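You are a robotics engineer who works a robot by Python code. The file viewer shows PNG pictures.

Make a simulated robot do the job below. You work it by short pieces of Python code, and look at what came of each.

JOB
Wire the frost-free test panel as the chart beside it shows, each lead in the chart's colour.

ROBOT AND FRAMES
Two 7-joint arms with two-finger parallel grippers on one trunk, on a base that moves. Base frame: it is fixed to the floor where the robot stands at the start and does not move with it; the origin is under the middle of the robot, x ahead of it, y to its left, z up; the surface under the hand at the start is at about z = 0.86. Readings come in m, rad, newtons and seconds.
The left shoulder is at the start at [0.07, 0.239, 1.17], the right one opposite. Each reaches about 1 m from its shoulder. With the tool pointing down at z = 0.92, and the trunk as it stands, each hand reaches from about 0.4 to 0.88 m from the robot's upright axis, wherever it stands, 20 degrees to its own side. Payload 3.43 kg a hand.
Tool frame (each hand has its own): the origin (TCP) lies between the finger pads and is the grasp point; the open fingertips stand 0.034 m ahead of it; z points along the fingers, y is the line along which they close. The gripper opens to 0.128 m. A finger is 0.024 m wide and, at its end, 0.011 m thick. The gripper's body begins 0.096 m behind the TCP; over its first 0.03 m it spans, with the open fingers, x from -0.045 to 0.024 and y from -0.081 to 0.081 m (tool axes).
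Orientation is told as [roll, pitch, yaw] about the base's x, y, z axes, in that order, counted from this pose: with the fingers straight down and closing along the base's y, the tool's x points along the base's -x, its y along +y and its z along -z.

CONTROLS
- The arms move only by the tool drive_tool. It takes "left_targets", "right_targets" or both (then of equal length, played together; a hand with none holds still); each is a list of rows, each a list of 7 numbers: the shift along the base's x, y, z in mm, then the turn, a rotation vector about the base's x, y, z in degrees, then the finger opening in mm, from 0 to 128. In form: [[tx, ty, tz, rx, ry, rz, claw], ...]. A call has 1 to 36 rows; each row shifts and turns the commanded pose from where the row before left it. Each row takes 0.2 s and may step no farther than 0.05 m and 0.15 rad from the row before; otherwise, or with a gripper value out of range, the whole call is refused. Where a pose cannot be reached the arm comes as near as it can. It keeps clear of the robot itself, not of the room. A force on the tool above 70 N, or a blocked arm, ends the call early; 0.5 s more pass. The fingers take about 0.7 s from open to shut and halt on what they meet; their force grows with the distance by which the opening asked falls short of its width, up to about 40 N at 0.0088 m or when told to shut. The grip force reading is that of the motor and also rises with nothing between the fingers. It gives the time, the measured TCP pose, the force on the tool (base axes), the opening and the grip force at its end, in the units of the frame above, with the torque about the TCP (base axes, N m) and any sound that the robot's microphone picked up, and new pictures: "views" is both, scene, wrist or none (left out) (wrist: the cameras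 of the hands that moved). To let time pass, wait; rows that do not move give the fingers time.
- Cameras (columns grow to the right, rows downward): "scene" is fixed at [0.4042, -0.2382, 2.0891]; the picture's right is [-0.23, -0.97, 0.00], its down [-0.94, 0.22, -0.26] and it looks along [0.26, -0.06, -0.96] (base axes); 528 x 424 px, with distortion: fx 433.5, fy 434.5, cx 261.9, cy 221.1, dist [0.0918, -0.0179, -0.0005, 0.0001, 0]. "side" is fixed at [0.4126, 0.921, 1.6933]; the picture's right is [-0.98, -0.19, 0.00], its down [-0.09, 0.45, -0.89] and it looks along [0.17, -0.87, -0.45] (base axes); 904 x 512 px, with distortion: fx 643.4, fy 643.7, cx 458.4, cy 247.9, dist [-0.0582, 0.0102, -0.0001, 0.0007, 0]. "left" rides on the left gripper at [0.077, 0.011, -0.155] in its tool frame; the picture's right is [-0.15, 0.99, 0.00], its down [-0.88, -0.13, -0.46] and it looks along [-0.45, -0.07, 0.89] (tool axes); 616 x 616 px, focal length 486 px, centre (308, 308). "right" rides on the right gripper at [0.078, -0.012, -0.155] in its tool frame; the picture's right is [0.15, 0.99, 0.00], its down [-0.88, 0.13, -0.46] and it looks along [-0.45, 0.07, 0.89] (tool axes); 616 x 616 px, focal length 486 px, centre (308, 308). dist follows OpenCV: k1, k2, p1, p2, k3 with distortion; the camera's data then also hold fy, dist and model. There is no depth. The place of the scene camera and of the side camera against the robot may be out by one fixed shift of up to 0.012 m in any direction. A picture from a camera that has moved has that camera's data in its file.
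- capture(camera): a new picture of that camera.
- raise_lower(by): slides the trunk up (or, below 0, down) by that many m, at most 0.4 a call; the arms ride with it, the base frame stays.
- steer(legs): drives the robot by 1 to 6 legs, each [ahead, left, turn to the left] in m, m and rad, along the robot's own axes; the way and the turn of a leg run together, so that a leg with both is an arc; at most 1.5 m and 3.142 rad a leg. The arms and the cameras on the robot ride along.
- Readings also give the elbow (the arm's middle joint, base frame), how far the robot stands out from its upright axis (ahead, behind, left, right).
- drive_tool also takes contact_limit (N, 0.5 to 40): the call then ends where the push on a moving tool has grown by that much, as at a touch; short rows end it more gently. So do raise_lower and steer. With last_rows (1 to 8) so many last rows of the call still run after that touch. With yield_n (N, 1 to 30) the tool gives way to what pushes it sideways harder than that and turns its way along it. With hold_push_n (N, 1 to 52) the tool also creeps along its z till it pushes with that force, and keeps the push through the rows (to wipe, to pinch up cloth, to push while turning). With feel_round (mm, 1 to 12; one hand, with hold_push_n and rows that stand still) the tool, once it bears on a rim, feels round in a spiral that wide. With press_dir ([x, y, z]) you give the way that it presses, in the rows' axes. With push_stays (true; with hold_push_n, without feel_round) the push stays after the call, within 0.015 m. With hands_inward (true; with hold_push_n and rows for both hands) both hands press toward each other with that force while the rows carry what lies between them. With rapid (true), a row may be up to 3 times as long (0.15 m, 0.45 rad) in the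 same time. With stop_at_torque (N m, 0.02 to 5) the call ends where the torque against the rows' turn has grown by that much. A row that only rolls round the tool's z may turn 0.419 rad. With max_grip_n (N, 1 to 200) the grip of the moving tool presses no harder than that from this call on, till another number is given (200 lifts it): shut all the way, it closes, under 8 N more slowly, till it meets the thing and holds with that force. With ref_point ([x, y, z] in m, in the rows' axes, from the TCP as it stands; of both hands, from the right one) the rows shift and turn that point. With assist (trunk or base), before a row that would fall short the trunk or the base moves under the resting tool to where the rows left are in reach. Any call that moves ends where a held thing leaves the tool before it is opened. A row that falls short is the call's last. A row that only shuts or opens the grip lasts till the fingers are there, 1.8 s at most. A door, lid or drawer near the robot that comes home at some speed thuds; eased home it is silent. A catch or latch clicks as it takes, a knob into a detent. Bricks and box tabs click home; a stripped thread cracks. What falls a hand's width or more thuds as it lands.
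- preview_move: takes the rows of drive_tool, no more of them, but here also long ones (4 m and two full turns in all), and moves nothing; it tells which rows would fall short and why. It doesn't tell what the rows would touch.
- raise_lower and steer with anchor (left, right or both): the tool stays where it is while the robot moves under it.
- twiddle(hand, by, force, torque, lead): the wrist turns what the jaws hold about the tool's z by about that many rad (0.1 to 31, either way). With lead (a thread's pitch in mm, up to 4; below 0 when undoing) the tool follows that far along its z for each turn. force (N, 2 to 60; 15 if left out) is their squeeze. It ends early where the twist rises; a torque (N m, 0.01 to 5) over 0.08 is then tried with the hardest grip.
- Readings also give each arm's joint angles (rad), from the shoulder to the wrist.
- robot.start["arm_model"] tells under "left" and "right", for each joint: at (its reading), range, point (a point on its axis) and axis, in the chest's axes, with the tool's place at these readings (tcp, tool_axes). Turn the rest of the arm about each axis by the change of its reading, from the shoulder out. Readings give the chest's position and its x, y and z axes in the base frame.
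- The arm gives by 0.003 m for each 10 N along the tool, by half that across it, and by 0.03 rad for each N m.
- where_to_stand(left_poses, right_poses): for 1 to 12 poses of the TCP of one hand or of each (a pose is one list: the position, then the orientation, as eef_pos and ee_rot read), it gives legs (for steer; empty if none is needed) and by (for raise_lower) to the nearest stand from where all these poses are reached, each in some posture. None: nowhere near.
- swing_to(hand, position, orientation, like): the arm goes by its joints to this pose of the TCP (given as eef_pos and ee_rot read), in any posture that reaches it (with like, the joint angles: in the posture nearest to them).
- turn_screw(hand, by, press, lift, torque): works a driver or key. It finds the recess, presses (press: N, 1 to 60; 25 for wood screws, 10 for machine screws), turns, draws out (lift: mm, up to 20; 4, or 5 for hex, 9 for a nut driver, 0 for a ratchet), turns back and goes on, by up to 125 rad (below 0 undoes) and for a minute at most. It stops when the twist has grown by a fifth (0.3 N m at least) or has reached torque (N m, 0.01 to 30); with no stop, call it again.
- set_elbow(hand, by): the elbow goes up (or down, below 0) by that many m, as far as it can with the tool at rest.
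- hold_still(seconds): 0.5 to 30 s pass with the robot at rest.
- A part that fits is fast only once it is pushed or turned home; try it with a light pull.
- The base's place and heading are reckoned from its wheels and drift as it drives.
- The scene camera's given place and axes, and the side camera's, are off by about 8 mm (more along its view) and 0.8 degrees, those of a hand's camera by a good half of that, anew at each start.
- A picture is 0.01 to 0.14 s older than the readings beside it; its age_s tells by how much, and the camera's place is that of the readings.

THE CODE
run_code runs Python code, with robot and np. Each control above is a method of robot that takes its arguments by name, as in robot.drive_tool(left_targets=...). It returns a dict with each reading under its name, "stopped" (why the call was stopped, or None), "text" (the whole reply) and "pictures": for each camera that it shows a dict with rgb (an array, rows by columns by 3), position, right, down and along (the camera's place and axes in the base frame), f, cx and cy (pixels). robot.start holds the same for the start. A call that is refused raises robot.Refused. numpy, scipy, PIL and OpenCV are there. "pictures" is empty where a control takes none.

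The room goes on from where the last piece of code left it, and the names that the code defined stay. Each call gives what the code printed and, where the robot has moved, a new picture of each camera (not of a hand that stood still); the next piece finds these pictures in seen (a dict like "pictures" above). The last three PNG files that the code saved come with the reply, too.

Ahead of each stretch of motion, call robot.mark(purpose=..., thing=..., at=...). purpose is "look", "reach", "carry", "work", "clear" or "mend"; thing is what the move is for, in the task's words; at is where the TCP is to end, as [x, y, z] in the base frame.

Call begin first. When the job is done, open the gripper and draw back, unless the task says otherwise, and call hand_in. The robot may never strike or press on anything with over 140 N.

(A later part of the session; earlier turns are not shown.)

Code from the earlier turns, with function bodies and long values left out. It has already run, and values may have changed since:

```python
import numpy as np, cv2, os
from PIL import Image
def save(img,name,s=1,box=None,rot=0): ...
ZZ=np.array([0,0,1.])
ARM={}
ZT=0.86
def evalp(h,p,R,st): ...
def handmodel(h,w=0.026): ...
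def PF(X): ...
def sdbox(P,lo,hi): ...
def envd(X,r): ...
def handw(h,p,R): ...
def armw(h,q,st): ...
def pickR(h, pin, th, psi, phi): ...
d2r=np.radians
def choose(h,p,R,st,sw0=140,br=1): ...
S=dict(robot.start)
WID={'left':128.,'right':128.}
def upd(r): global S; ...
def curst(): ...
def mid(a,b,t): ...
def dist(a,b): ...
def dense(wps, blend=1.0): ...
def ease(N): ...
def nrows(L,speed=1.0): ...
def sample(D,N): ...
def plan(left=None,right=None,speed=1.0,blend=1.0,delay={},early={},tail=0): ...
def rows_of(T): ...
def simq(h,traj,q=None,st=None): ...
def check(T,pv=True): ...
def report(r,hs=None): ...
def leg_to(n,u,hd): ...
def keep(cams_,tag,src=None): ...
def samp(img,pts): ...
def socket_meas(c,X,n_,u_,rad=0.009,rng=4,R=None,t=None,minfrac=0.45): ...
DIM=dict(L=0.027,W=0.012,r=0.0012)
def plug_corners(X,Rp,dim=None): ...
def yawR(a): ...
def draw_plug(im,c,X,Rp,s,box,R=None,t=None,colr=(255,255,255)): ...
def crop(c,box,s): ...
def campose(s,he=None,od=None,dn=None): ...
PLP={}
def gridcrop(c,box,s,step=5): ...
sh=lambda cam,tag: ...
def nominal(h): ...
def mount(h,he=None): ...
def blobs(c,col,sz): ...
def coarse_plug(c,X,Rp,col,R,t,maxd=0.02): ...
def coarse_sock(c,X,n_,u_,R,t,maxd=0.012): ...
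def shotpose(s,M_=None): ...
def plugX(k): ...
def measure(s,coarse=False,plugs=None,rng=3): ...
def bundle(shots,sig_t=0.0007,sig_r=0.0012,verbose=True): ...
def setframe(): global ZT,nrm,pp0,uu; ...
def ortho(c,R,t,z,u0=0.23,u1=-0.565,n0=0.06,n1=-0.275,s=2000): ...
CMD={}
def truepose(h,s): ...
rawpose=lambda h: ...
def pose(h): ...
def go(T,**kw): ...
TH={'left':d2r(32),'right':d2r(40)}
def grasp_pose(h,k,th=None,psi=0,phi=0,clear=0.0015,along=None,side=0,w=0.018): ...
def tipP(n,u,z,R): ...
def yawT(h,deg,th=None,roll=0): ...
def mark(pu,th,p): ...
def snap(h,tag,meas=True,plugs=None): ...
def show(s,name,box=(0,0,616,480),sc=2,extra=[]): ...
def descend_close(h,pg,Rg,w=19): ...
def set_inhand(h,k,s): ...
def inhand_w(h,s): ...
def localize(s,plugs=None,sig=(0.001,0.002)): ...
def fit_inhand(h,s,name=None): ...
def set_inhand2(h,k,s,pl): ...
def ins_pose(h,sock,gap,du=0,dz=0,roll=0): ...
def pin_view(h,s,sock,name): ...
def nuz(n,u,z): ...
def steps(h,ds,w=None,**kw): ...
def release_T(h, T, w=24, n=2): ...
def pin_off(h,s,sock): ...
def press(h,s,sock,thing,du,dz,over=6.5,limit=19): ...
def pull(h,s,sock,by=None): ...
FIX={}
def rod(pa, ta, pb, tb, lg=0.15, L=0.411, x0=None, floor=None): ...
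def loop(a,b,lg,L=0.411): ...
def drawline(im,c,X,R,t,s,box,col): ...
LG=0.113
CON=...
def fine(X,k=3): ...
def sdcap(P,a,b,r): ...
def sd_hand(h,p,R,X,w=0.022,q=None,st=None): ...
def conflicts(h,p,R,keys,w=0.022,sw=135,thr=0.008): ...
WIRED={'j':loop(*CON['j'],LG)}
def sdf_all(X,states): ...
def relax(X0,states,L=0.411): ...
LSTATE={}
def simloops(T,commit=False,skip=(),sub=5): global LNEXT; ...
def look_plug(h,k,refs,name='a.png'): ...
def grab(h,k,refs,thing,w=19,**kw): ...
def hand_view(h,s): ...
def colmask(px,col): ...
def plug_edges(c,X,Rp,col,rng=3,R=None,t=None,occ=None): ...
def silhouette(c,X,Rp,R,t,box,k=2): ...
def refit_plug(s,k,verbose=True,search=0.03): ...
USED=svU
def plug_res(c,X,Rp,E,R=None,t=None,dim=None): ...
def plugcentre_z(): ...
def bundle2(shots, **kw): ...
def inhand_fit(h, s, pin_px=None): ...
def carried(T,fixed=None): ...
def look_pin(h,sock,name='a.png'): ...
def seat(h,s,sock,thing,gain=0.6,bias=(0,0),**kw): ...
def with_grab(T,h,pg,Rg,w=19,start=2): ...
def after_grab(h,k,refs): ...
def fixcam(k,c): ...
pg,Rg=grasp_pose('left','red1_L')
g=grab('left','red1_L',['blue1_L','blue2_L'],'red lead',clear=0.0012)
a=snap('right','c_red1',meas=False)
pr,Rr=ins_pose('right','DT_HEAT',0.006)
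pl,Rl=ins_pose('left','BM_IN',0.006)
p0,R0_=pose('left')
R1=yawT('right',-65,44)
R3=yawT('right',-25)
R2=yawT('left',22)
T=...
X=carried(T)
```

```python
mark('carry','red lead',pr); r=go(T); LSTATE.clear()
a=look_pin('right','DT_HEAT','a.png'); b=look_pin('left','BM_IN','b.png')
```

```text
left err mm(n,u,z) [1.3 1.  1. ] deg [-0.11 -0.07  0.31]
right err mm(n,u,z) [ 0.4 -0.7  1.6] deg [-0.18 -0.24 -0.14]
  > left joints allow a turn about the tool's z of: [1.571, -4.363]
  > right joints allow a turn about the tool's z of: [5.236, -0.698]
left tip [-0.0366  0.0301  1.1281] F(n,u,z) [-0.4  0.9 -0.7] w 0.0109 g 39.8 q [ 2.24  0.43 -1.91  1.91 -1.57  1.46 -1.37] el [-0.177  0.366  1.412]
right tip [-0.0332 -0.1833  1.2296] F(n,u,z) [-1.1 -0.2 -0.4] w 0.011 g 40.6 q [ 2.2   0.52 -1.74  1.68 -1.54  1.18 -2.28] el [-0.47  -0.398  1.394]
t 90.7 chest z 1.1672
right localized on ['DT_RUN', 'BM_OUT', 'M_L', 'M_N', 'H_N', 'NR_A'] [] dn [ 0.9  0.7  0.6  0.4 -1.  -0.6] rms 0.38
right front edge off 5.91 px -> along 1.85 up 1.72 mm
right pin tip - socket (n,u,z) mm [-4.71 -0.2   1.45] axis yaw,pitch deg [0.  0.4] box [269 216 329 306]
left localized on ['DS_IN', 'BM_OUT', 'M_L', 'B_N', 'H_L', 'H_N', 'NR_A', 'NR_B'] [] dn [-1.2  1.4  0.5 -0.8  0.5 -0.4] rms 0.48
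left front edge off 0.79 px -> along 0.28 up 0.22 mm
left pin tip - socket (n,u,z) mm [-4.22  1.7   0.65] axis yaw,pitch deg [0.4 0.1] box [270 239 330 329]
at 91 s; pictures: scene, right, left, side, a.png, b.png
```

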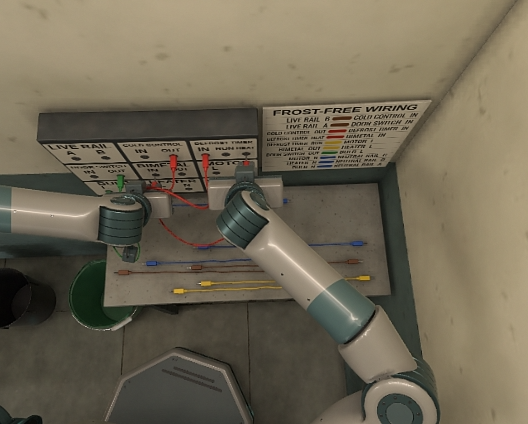

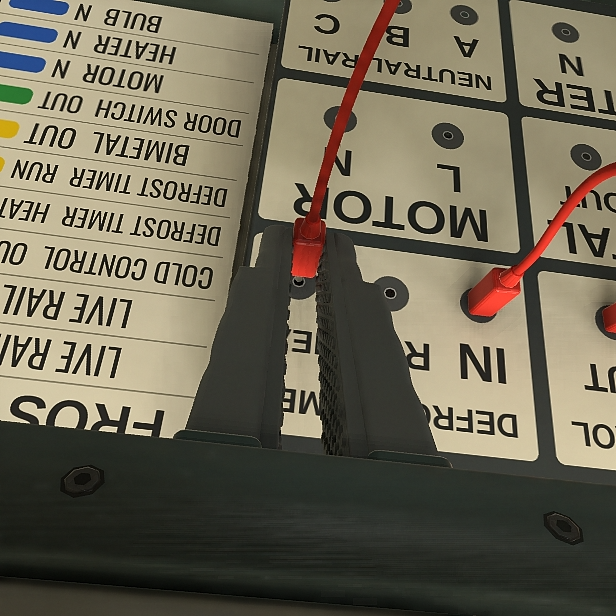

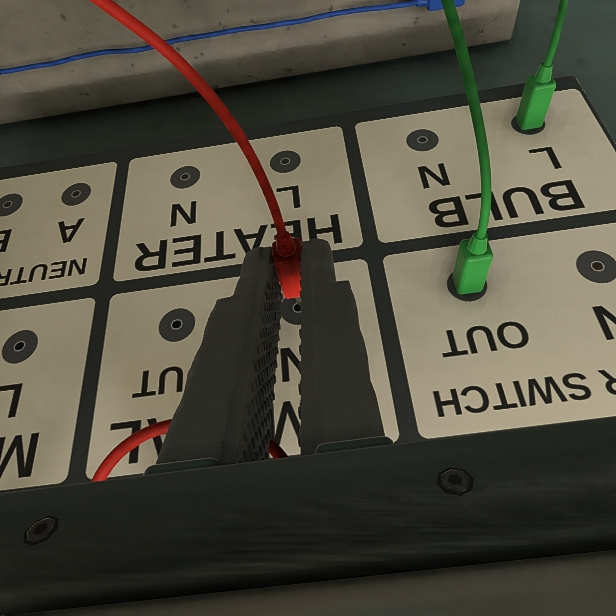

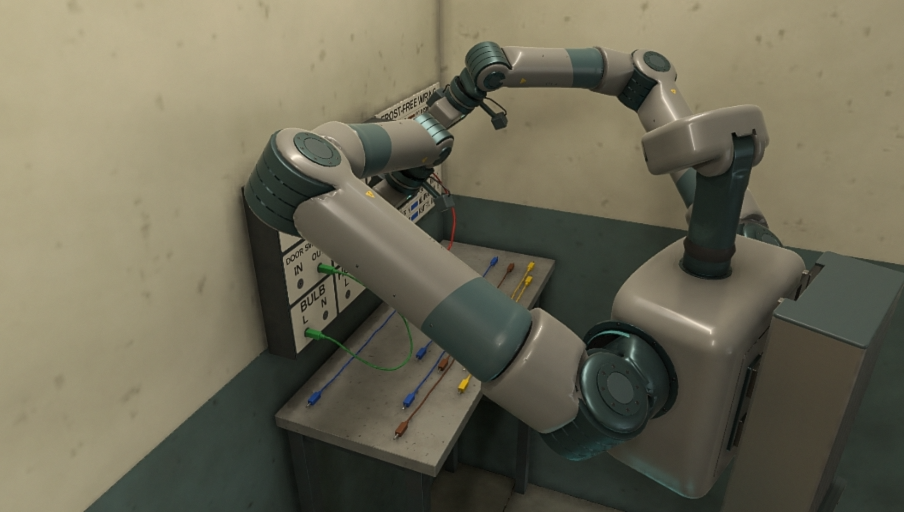

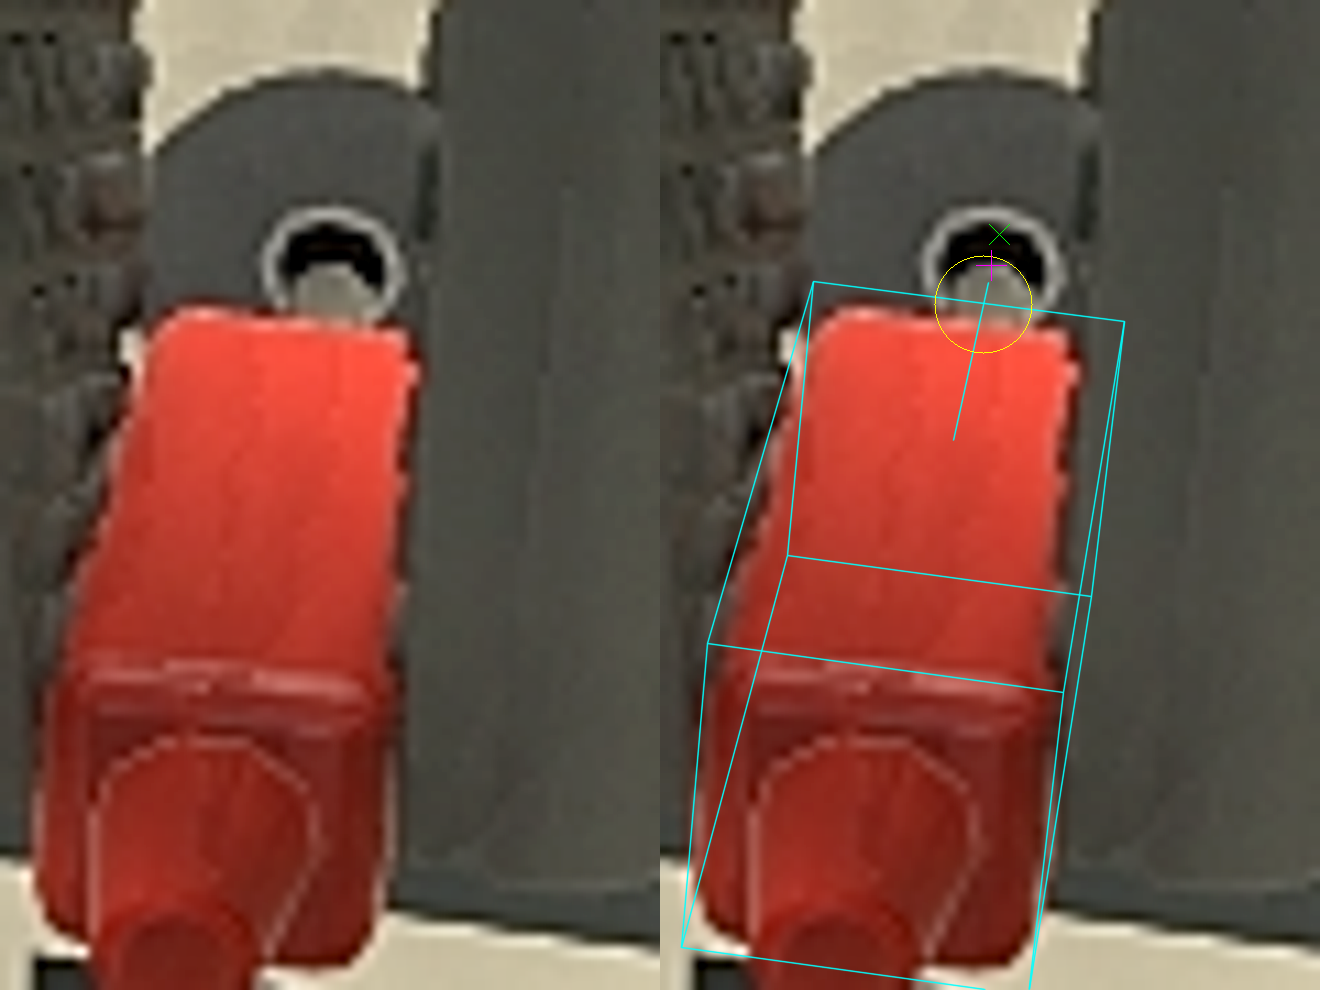

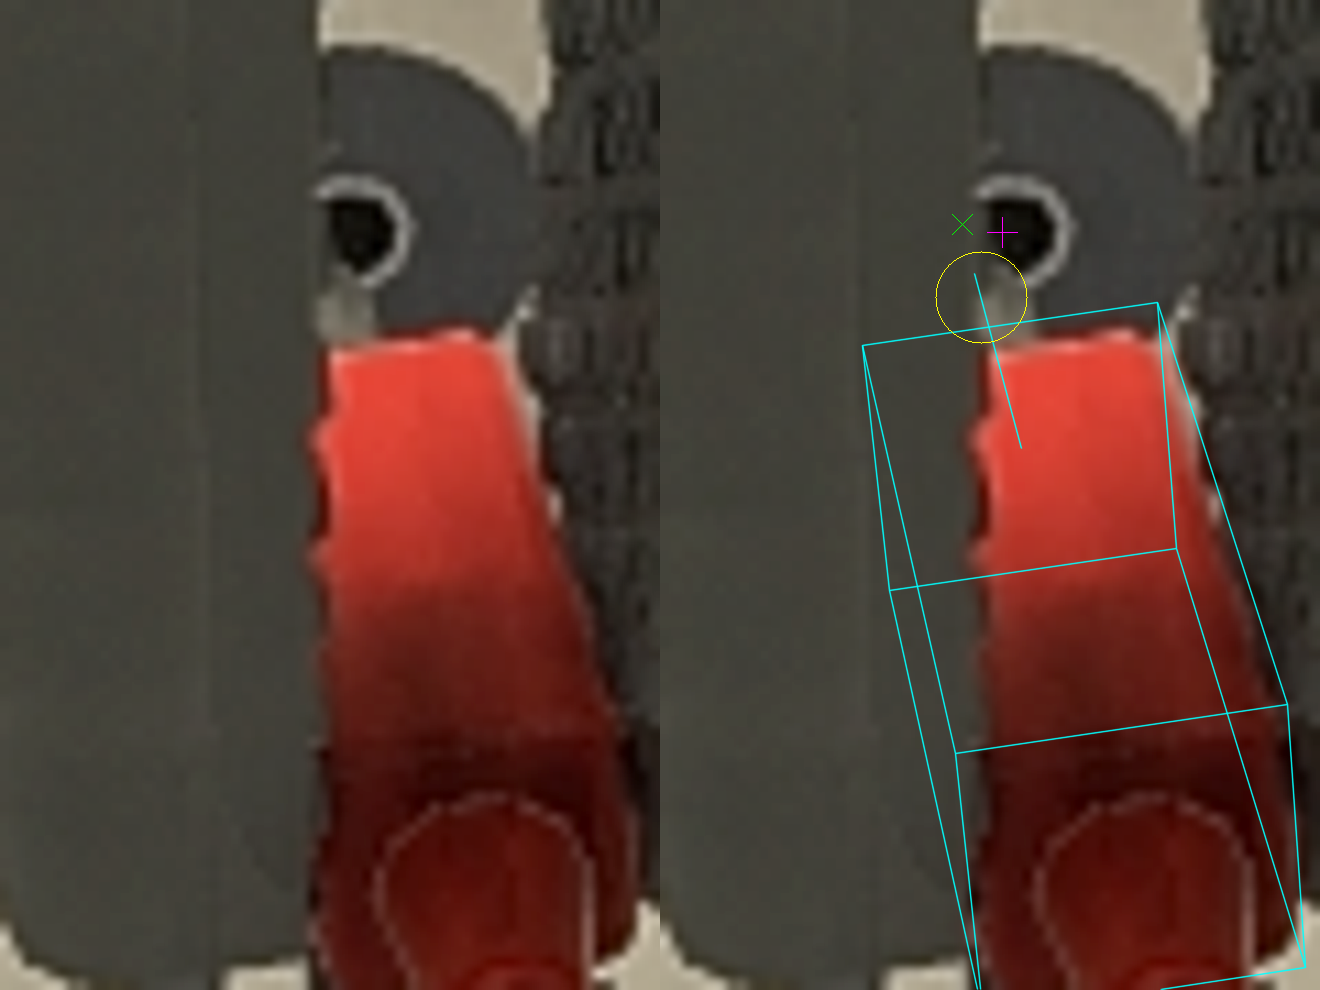

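```python
sc_=robot.capture(camera='scene')['pictures']['scene']; sd_=robot.capture(camera='side')['pictures']['side']
save(sc_['rgb'],'a.png',8,(110,145,260,260)); save(sd_['rgb'],'b.png',7,(340,130,490,260))
Image.fromarray(np.hstack([crop(b['c'],(60,360,360,520),3)[::-1,::-1],crop(a['c'],(416,140,616,340),2.4)[::-1,::-1]])).save('c.png')
print(S['left_force'],S['left_torque'])
```

```text
[-0.2, 1.0, -0.7] [-0.02, 0.01, 0.0]
at 91 s; pictures: a.png, b.png, c.png
```

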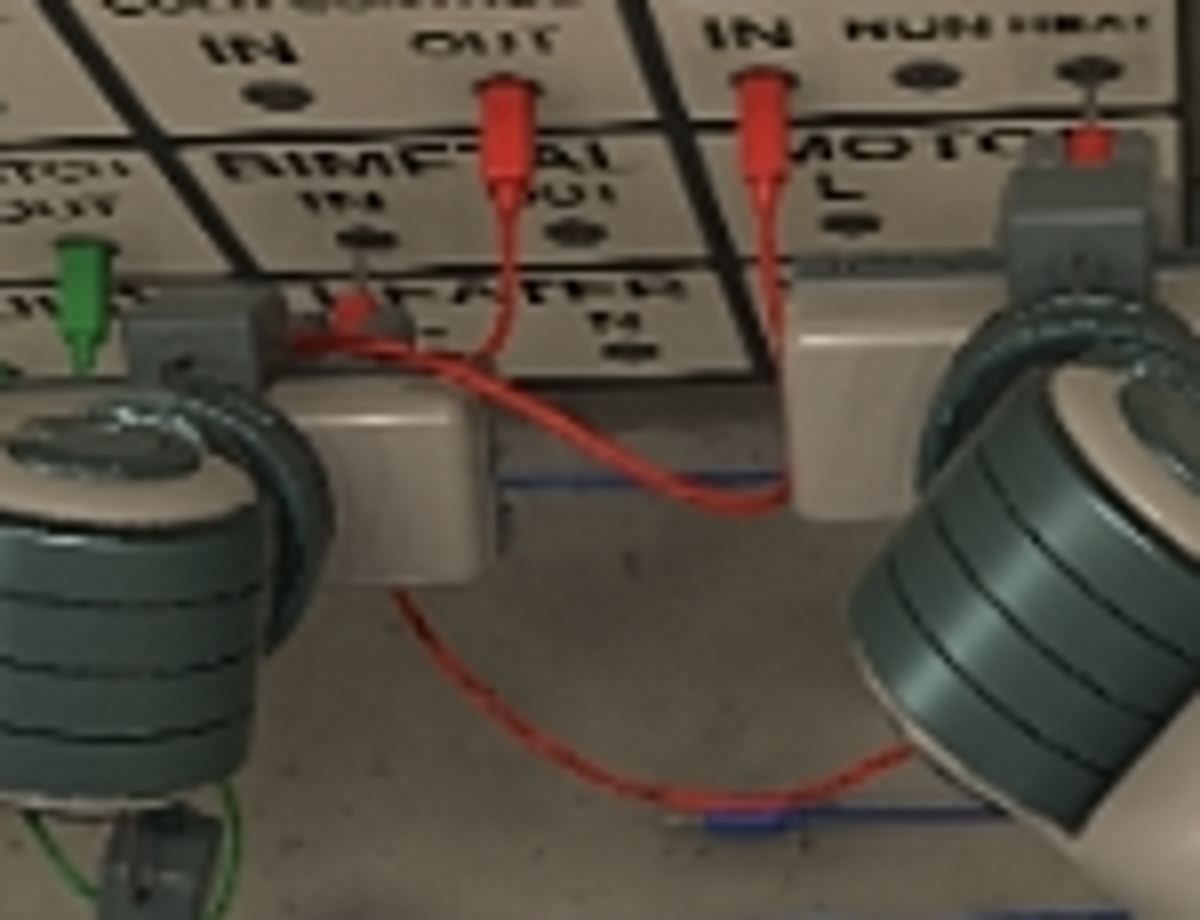

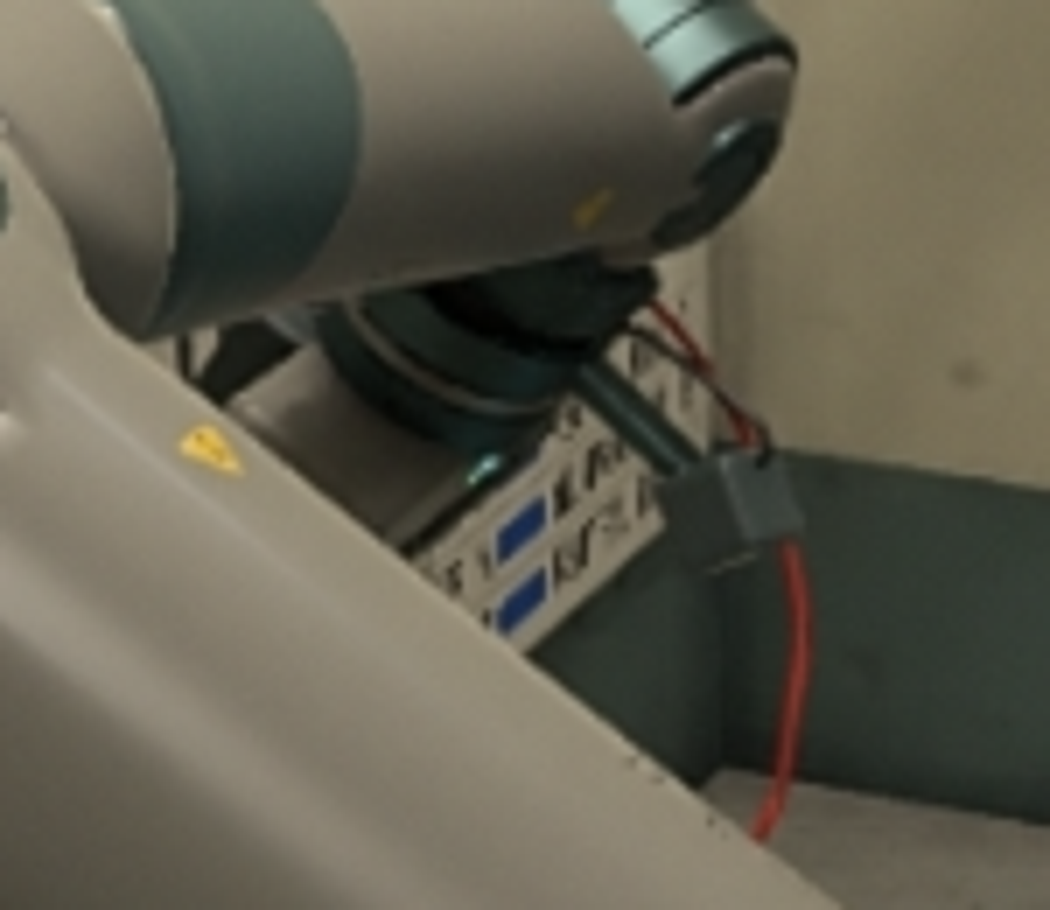

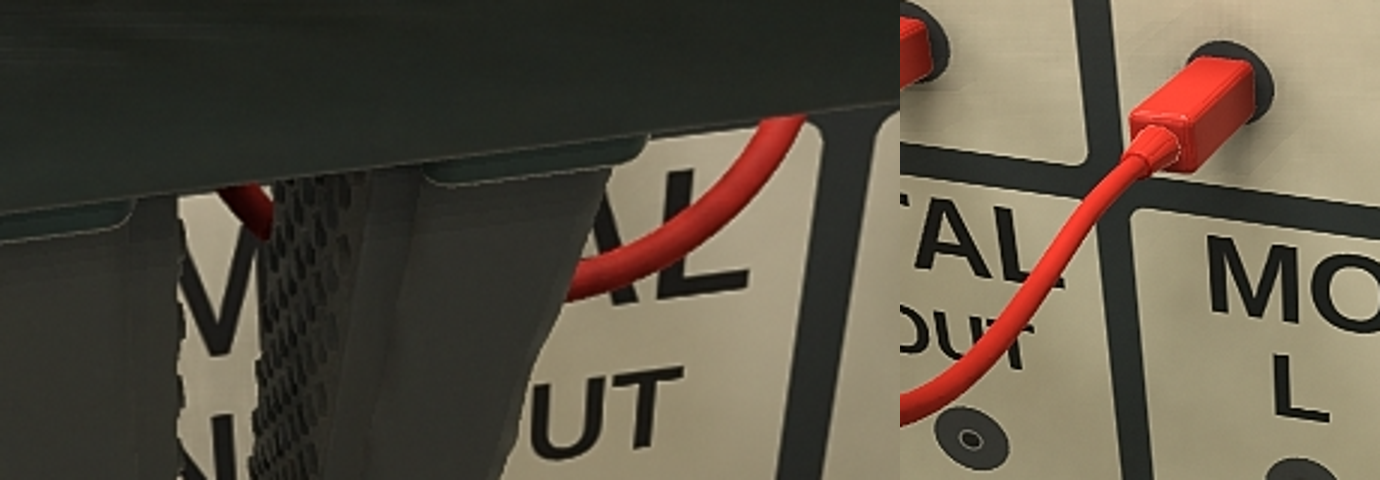

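```python
s3=seat('right',a,'DT_HEAT','red lead',gain=0.6,bias=(0.2,0.2))
b=snap('left','pre_BM_IN2',meas=False); localize(b); print(pin_off('left',b,'BM_IN'))
s4=seat('left',b,'BM_IN','red lead',gain=0.75,bias=(0.2,0.2))
```

```text
right err mm(n,u,z) [-5.1 -0.3  0.2] deg [0.18 0.81 0.11]
  > right joints allow a turn about the tool's z of: [5.585, -0.524]
  > heard: snap
right tip [-0.0072 -0.1833  1.2301] F(n,u,z) [-13.5   1.1   1.8] w 0.011 g 40.0 q [ 2.18  0.48 -1.76  1.6  -1.52  1.16 -2.33] el [-0.452 -0.384  1.39 ]
t 93.0 chest z 1.1676
right localized on ['DT_RUN', 'BM_OUT', 'M_L', 'M_N', 'H_N'] [] dn [ 0.3  0.9  0.1 -0.2 -0.   0.4] rms 0.28
depth [14.35  0.16 -0.22]
right err mm(n,u,z) [ 1.7 -0.5 -1.4] deg [-0.03 -0.26  0.17]
  > right joints allow a turn about the tool's z of: [5.585, -0.698]
right tip [-0.0157 -0.1833  1.2301] F(n,u,z) [2.9 1.3 2.9] w 0.011 g 39.9 q [ 2.19  0.5  -1.76  1.63 -1.54  1.15 -2.3 ] el [-0.457 -0.392  1.39 ]
t 93.9 chest z 1.1683
right localized on ['DT_RUN', 'BM_OUT', 'M_L', 'M_N', 'H_N'] [] dn [0.3 0.8 0.  1.2 0.  0.7] rms 0.32
depth after pull [14.17  0.14 -0.04]
left localized on ['DS_IN', 'BM_OUT', 'M_L', 'B_N', 'H_L', 'H_N', 'NR_A', 'NR_B'] [] dn [-0.7 -0.2 -0.   0.9  0.5 -1.3] rms 0.31
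[-3.4844  2.4789  0.4015]
left err mm(n,u,z) [-5.5 -0.8  0.8] deg [ 0.26  1.01 -0.07]
  > left joints allow a turn about the tool's z of: [1.571, -4.363]
  > heard: snap
left tip [-0.0106  0.0306  1.1281] F(n,u,z) [-9.1  0.2 -1.1] w 0.0109 g 40.2 q [ 2.22  0.44 -1.91  1.85 -1.57  1.45 -1.43] el [-0.173  0.362  1.403]
t 96.3 chest z 1.1675
left localized on ['BM_OUT', 'B_N', 'H_L', 'H_N', 'NR_A'] [] dn [-1.2  0.   0.6 -1.   0.5 -0.4] rms 0.39
depth [14.39  0.11 -0.51]
left err mm(n,u,z) [-0.  -0.2  0.5] deg [-0.03 -0.04 -0.19]
  > left joints allow a turn about the tool's z of: [1.571, -4.363]
left tip [-0.0173  0.0306  1.1281] F(n,u,z) [ 4.5 -1.2 -0.6] w 0.0109 g 39.0 q [ 2.22  0.44 -1.91  1.87 -1.58  1.45 -1.41] el [-0.169  0.367  1.406]
t 97.2 chest z 1.1678
left localized on ['BM_OUT', 'B_N', 'H_L', 'H_N', 'NR_A'] [] dn [-0.6  0.8  0.4  0.7  0.7  0. ] rms 0.32
depth after pull [14.32  0.2  -0.42]
at 97 s; pictures: scene, right, left, side
```

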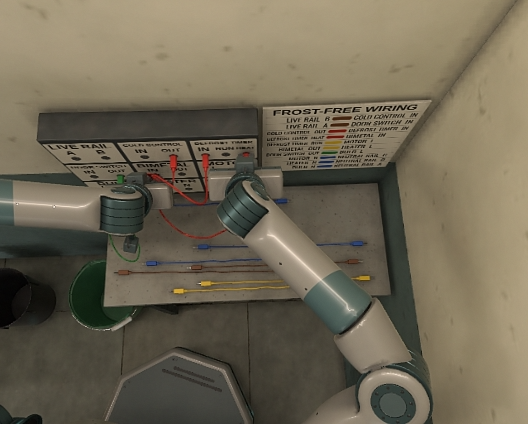

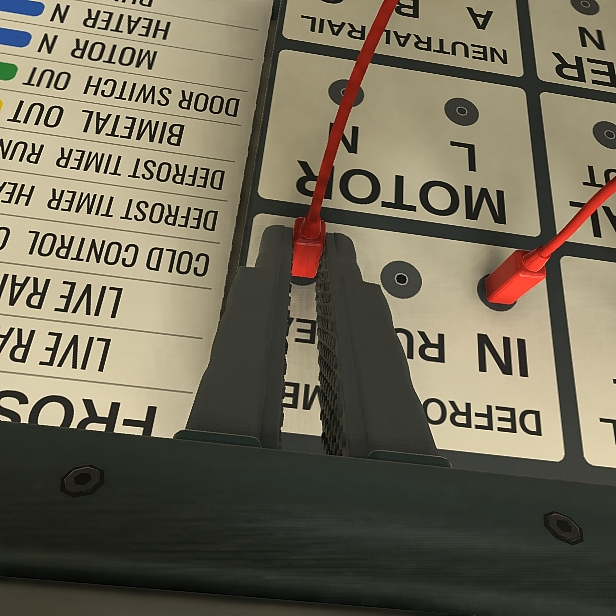

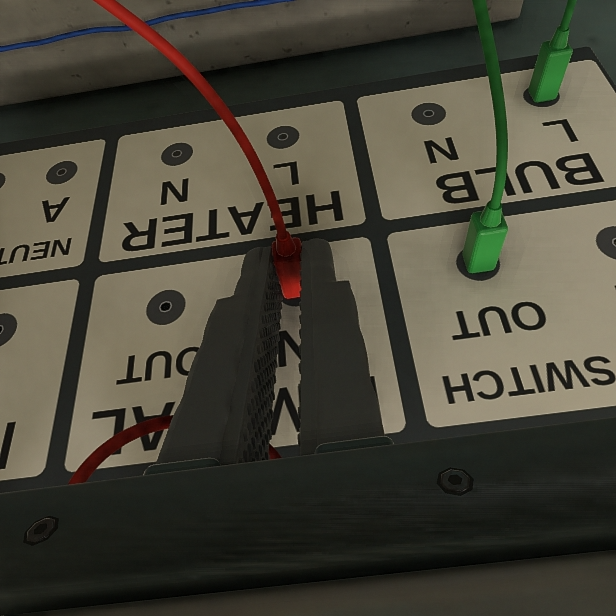

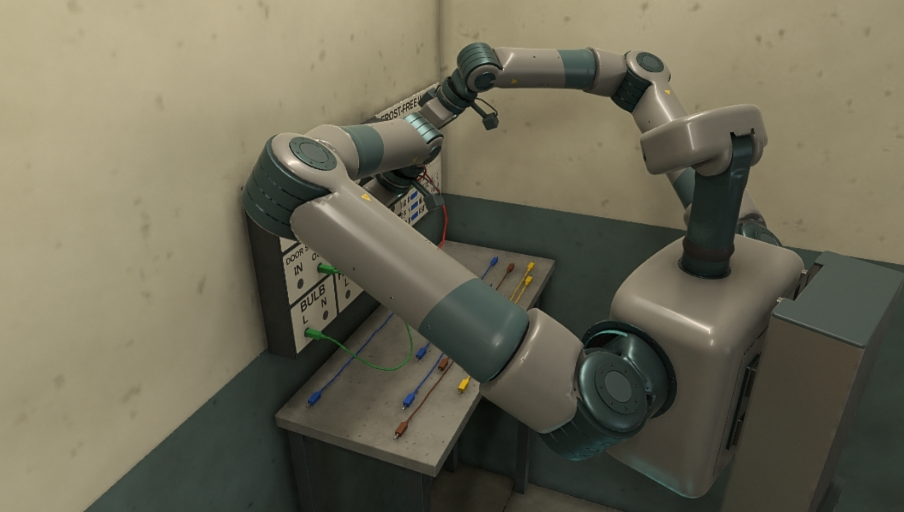

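```python
WIRED['g']=loop(*CON['g'],LG)
for thd in(40,45,50):
    o=[]
    for psi,phi in[(20,8),(25,6),(25,9),(30,4),(30,7),(35,0),(35,5),(40,0),(45,0)]:
        pg,Rg=grasp_pose('right','blue1_R',th=d2r(thd),psi=psi,phi=phi,w=0.034,along=-0.003); P,r_=handmodel('right',0.034); e=envd(pg+P@Rg.T,r_); o.append('(%d,%d):%d/%d'%(psi,phi,e['panel']*1000,e['wall']*1000))
    print(thd,' '.join(o),int(e['table']*1000))
pg,Rg=grasp_pose('right','blue1_R',th=d2r(48),psi=30,phi=5,w=0.034); print(conflicts('right',pg,Rg,'egj',0.034,125,0.03),evalp('right',pg,Rg,curst()))
```

```text
40 (20,8):-20/20 (25,6):-16/20 (25,9):-13/22 (30,4):-12/22 (30,7):-10/23 (35,0):-12/22 (35,5):-6/25 (40,0):-6/25 (45,0):0/27 27
45 (20,8):-17/21 (25,6):-12/22 (25,9):-10/23 (30,4):-7/23 (30,7):-5/25 (35,0):-5/24 (35,5):0/26 (40,0):0/27 (45,0):8/30 25
50 (20,8):-11/21 (25,6):-7/23 (25,9):-3/24 (30,4):-2/24 (30,7):-1/26 (35,0):1/25 (35,5):4/28 (40,0):10/28 (45,0):18/31 23
g:arm13 (np.float64(0.5128508200367916), np.float64(0.21845054915688378))
at 97 s; pictures: none, as the robot has not moved
```

```python
import inspect
names=[k for k,v in globals().items() if callable(v) and getattr(v,'__module__',None) in (None,'__main__','builtins') and hasattr(v,'__code__')]
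allf=[k for k,v in globals().items() if hasattr(v,'__code__')]
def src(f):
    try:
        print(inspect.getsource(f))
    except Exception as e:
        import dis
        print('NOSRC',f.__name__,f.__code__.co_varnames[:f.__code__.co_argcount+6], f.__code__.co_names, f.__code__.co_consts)
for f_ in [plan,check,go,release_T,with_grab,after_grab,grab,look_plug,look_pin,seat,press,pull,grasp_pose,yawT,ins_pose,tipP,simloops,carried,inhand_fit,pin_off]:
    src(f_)
```

```text
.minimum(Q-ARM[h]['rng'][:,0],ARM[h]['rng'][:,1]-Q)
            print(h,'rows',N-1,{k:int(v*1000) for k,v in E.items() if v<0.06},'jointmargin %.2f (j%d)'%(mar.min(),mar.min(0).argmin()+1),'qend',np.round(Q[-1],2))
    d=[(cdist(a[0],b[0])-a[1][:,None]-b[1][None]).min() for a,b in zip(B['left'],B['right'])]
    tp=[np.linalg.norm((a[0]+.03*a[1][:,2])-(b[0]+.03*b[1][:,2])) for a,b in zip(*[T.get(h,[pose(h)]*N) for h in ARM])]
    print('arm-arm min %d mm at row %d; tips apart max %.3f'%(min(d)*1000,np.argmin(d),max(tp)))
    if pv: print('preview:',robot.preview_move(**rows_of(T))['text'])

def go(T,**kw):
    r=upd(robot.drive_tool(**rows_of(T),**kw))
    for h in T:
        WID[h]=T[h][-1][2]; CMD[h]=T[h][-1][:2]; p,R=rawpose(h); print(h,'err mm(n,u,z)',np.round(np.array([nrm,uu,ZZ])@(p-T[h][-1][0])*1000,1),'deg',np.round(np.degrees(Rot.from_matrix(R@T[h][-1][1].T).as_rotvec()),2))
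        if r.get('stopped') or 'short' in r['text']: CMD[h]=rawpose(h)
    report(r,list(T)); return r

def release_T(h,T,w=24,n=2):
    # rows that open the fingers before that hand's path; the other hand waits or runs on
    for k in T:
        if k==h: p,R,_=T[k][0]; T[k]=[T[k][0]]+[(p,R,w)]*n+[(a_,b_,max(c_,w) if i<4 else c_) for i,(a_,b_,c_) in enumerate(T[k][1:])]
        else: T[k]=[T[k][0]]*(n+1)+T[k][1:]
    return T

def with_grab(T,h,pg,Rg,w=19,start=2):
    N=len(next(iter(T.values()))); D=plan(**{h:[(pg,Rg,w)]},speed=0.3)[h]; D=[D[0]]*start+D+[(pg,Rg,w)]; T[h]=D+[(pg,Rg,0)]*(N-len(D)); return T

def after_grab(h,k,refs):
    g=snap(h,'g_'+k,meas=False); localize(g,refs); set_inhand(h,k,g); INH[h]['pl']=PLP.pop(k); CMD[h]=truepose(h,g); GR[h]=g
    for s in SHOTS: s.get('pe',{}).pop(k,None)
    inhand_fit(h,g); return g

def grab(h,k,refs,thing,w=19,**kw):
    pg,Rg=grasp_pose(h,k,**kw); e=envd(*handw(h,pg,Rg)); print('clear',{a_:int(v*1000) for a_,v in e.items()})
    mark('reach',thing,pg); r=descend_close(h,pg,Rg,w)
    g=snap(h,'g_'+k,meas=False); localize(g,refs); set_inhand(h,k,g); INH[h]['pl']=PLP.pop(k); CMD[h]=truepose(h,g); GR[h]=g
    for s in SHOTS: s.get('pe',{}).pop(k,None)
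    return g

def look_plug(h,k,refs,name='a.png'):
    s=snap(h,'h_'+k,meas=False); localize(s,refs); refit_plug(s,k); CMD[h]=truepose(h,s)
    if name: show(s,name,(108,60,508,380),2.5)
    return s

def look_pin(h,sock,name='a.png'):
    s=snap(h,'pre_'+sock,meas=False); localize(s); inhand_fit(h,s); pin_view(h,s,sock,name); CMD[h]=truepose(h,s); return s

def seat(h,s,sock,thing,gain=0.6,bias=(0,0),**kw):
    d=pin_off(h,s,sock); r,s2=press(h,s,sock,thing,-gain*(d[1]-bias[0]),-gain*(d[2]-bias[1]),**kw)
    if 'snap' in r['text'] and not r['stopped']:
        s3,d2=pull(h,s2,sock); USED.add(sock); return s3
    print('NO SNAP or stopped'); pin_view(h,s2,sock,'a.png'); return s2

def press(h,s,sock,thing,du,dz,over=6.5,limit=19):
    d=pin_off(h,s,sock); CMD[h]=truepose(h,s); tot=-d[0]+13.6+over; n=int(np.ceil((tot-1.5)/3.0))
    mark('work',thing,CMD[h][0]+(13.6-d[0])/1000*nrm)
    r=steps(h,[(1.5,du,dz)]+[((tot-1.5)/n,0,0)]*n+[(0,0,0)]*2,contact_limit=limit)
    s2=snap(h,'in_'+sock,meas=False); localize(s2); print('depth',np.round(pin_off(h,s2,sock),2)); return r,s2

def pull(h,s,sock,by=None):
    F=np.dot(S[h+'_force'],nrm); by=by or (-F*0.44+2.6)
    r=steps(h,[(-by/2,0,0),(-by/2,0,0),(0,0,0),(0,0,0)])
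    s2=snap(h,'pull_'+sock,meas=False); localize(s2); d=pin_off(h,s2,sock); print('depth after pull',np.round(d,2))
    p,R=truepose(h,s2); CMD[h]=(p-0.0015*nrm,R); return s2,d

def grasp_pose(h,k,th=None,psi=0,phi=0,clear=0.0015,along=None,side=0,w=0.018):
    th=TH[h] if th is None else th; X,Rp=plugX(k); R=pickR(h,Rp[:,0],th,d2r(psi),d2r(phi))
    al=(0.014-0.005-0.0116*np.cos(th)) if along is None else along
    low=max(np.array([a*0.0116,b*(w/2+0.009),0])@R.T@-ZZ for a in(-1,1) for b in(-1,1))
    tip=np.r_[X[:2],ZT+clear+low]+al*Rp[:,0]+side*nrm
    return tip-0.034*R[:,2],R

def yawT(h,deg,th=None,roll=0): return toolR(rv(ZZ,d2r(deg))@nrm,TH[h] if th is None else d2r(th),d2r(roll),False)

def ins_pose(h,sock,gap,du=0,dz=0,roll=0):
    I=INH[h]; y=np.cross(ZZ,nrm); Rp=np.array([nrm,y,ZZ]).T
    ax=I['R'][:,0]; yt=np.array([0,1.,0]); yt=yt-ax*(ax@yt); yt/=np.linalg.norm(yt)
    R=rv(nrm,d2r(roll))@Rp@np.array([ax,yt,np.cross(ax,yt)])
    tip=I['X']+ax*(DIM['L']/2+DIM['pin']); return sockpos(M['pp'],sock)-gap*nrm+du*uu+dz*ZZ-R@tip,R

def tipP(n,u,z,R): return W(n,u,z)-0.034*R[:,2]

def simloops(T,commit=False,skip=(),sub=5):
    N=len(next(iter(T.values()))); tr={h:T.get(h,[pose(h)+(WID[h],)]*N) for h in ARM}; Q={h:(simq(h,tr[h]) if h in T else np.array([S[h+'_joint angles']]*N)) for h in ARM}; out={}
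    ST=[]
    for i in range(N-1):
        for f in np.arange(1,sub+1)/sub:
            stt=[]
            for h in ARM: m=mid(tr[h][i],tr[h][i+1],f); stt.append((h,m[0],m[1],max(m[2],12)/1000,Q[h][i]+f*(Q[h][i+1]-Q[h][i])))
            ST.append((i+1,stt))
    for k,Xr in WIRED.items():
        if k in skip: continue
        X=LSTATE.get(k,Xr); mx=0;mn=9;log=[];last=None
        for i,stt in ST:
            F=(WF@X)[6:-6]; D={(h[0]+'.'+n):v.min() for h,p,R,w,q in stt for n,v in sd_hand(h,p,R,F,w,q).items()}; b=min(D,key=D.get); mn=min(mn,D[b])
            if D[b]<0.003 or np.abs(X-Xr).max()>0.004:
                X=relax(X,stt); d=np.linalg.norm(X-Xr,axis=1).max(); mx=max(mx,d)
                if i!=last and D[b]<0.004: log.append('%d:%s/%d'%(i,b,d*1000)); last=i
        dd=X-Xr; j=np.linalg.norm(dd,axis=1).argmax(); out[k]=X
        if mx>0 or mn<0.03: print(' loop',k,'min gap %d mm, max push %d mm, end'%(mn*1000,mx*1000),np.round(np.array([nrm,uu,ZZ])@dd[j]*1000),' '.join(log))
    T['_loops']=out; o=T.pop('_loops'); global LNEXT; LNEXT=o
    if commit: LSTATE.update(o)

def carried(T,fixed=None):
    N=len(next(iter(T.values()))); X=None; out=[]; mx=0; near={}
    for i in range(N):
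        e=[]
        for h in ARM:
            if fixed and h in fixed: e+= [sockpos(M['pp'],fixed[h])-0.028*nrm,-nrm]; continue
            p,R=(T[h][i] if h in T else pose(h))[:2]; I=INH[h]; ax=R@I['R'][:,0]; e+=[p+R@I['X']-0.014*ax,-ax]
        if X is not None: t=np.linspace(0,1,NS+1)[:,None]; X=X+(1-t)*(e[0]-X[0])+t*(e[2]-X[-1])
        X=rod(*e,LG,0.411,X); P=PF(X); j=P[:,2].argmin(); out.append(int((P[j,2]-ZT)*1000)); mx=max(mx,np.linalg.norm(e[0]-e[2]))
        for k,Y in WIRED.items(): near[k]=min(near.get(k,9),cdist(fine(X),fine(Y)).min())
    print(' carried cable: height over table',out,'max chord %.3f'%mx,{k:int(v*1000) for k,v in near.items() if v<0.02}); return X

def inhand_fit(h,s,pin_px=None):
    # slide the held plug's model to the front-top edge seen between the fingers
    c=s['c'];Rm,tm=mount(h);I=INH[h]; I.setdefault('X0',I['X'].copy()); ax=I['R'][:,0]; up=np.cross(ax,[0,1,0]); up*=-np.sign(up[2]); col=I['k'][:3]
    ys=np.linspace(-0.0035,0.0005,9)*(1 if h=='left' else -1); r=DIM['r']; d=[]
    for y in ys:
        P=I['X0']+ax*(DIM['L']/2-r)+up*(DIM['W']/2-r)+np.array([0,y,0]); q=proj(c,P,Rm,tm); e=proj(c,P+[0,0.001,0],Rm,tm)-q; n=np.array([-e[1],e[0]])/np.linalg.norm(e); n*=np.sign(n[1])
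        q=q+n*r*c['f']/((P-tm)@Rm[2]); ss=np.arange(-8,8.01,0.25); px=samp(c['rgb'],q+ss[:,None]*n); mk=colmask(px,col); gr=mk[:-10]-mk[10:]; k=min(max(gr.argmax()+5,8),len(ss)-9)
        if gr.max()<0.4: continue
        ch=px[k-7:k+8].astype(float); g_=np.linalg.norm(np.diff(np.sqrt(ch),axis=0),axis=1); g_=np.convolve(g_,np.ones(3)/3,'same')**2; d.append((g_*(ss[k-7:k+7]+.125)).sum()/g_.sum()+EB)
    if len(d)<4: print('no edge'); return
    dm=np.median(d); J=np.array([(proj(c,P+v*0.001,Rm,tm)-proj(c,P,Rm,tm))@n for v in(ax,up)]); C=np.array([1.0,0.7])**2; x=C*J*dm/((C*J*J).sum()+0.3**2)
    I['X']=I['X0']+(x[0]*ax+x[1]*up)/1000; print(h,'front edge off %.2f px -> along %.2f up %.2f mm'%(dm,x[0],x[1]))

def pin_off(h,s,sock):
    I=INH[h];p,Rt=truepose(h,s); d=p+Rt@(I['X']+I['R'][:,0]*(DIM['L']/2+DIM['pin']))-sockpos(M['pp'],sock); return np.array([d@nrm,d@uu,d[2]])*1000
at 97 s; pictures: none, as the robot has not moved
```

```python
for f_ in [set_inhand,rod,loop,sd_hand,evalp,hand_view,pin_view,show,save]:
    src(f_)
print(PLP); print(CON); print(USED); print(DIM, LG, TH, WID)
for h in ARM:
    p,R=pose(h); print(h,np.round(PF(np.array([p+0.034*R[:,2]])),4),np.round(S[h+'_joint angles'],2))
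c1=robot.capture('scene'); c2=robot.capture('side')
print(c1.keys())
```

```text
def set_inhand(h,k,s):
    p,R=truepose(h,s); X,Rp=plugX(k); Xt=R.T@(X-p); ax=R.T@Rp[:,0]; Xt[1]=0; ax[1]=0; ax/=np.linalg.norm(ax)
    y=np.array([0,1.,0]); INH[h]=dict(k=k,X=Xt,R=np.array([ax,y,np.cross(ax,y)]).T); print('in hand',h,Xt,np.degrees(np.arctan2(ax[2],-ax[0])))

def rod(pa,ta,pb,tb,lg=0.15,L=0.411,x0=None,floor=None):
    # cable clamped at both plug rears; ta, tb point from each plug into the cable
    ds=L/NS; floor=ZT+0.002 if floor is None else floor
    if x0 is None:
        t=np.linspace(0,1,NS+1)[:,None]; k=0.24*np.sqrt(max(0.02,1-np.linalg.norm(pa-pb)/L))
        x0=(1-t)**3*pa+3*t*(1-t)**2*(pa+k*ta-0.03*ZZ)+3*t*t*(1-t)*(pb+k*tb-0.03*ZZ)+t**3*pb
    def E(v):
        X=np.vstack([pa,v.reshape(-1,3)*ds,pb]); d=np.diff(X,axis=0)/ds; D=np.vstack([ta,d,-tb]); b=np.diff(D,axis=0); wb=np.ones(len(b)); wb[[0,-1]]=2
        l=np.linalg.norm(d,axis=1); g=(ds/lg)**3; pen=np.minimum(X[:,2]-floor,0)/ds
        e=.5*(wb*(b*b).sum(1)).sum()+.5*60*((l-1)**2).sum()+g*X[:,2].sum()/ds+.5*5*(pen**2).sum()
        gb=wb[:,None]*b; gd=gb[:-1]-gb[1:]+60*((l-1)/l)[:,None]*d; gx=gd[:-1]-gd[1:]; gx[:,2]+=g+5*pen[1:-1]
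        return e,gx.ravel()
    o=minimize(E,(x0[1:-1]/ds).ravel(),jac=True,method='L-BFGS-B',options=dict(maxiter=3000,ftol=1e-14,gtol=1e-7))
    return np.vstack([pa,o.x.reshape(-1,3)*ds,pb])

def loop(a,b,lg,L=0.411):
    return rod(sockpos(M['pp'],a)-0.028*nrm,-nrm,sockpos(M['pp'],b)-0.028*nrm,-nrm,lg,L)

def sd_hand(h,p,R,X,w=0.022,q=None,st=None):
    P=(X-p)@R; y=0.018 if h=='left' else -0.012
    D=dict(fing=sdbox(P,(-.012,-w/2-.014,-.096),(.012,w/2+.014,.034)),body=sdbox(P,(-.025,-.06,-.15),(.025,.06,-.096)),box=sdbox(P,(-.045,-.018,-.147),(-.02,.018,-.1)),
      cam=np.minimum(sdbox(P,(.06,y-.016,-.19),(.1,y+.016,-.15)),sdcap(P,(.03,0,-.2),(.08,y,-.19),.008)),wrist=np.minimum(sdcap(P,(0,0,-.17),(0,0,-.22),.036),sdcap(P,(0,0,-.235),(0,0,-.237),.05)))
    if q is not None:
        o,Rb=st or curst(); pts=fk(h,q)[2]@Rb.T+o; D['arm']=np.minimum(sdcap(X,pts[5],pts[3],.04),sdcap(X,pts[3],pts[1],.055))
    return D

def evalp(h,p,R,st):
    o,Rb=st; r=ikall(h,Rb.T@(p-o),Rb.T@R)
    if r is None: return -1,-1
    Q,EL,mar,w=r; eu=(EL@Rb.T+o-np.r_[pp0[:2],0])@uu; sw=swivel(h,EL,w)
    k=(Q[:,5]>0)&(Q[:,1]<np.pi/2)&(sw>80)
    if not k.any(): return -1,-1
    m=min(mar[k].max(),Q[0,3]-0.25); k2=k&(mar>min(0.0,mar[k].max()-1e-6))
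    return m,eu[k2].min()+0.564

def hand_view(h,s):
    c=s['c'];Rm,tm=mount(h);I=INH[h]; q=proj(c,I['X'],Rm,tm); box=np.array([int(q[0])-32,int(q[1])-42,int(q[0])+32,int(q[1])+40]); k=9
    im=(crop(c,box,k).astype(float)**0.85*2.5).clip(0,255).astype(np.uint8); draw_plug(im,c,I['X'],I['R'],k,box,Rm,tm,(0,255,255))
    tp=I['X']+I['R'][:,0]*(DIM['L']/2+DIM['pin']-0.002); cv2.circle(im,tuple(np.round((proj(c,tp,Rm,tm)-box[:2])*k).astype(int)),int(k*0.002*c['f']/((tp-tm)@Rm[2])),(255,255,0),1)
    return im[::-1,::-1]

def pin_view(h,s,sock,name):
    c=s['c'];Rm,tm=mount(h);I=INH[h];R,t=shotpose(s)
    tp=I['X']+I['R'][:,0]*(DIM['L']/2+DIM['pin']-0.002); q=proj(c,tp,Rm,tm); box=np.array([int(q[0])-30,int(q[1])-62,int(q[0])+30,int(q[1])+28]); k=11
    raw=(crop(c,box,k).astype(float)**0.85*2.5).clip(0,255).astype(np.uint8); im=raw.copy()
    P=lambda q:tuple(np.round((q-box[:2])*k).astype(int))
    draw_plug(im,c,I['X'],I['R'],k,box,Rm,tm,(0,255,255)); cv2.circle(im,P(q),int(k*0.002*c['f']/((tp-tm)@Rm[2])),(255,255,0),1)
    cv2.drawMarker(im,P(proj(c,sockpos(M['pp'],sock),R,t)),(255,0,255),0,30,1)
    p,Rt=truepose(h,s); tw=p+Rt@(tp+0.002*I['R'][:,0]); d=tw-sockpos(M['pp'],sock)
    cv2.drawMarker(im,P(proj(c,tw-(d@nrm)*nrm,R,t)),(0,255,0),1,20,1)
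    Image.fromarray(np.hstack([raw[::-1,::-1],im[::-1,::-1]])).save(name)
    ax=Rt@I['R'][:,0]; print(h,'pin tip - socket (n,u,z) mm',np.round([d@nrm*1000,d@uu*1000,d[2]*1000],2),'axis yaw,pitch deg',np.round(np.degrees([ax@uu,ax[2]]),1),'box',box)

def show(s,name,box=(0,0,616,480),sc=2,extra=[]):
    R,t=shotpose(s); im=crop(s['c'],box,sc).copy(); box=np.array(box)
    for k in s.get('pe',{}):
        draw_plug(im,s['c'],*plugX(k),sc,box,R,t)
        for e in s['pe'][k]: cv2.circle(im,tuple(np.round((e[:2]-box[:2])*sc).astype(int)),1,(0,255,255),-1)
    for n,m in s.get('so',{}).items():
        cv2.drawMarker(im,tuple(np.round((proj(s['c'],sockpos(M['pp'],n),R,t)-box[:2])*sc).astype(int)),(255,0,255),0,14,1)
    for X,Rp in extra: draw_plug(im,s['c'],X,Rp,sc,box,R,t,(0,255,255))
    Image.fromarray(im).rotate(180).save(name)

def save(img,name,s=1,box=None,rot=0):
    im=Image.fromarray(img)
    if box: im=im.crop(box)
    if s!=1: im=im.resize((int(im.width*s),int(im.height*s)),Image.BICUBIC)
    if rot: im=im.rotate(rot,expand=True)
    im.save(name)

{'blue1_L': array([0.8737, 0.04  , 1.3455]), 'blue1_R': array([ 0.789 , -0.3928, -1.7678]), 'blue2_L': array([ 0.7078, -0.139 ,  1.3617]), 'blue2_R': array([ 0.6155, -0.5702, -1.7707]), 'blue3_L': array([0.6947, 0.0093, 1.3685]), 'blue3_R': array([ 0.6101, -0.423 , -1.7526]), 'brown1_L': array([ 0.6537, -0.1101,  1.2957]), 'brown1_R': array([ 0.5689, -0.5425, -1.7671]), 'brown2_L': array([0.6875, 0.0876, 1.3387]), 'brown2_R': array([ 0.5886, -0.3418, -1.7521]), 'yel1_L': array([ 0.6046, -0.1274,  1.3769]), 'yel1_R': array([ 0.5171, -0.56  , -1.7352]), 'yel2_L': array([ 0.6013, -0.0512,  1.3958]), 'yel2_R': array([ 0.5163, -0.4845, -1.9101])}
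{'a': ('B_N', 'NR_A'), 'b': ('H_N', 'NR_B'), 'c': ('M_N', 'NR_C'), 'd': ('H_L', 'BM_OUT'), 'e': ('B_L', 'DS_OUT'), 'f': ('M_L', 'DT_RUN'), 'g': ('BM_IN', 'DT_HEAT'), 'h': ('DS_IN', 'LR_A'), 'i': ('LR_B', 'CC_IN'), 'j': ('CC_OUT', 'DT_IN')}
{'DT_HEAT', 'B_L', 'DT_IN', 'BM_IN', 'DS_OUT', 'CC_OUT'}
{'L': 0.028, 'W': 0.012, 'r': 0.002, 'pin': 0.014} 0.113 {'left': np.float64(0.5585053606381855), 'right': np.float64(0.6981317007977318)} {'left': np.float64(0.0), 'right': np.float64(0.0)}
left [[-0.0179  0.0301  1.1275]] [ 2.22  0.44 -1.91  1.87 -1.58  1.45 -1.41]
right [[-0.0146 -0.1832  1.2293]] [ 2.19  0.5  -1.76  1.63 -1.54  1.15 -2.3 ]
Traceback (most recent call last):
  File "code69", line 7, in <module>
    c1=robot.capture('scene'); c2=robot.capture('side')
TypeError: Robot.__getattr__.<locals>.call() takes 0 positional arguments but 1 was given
at 97 s; pictures: none, as the robot has not moved
```

```python
def both(tag=None):
    global SC,SD
    SC=robot.capture(camera='scene')['pictures']['scene']; SD=robot.capture(camera='side')['pictures']['side']; return SC,SD
both()
save(SC['rgb'],'a.png',2.2)
save(SD['rgb'],'b.png',3,(200,150,620,480))
Image.fromarray(ortho(SC,*FIX['scene'],ZT+0.005)).save('c.png')
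```

```text
at 97 s; pictures: a.png, b.png, c.png
```

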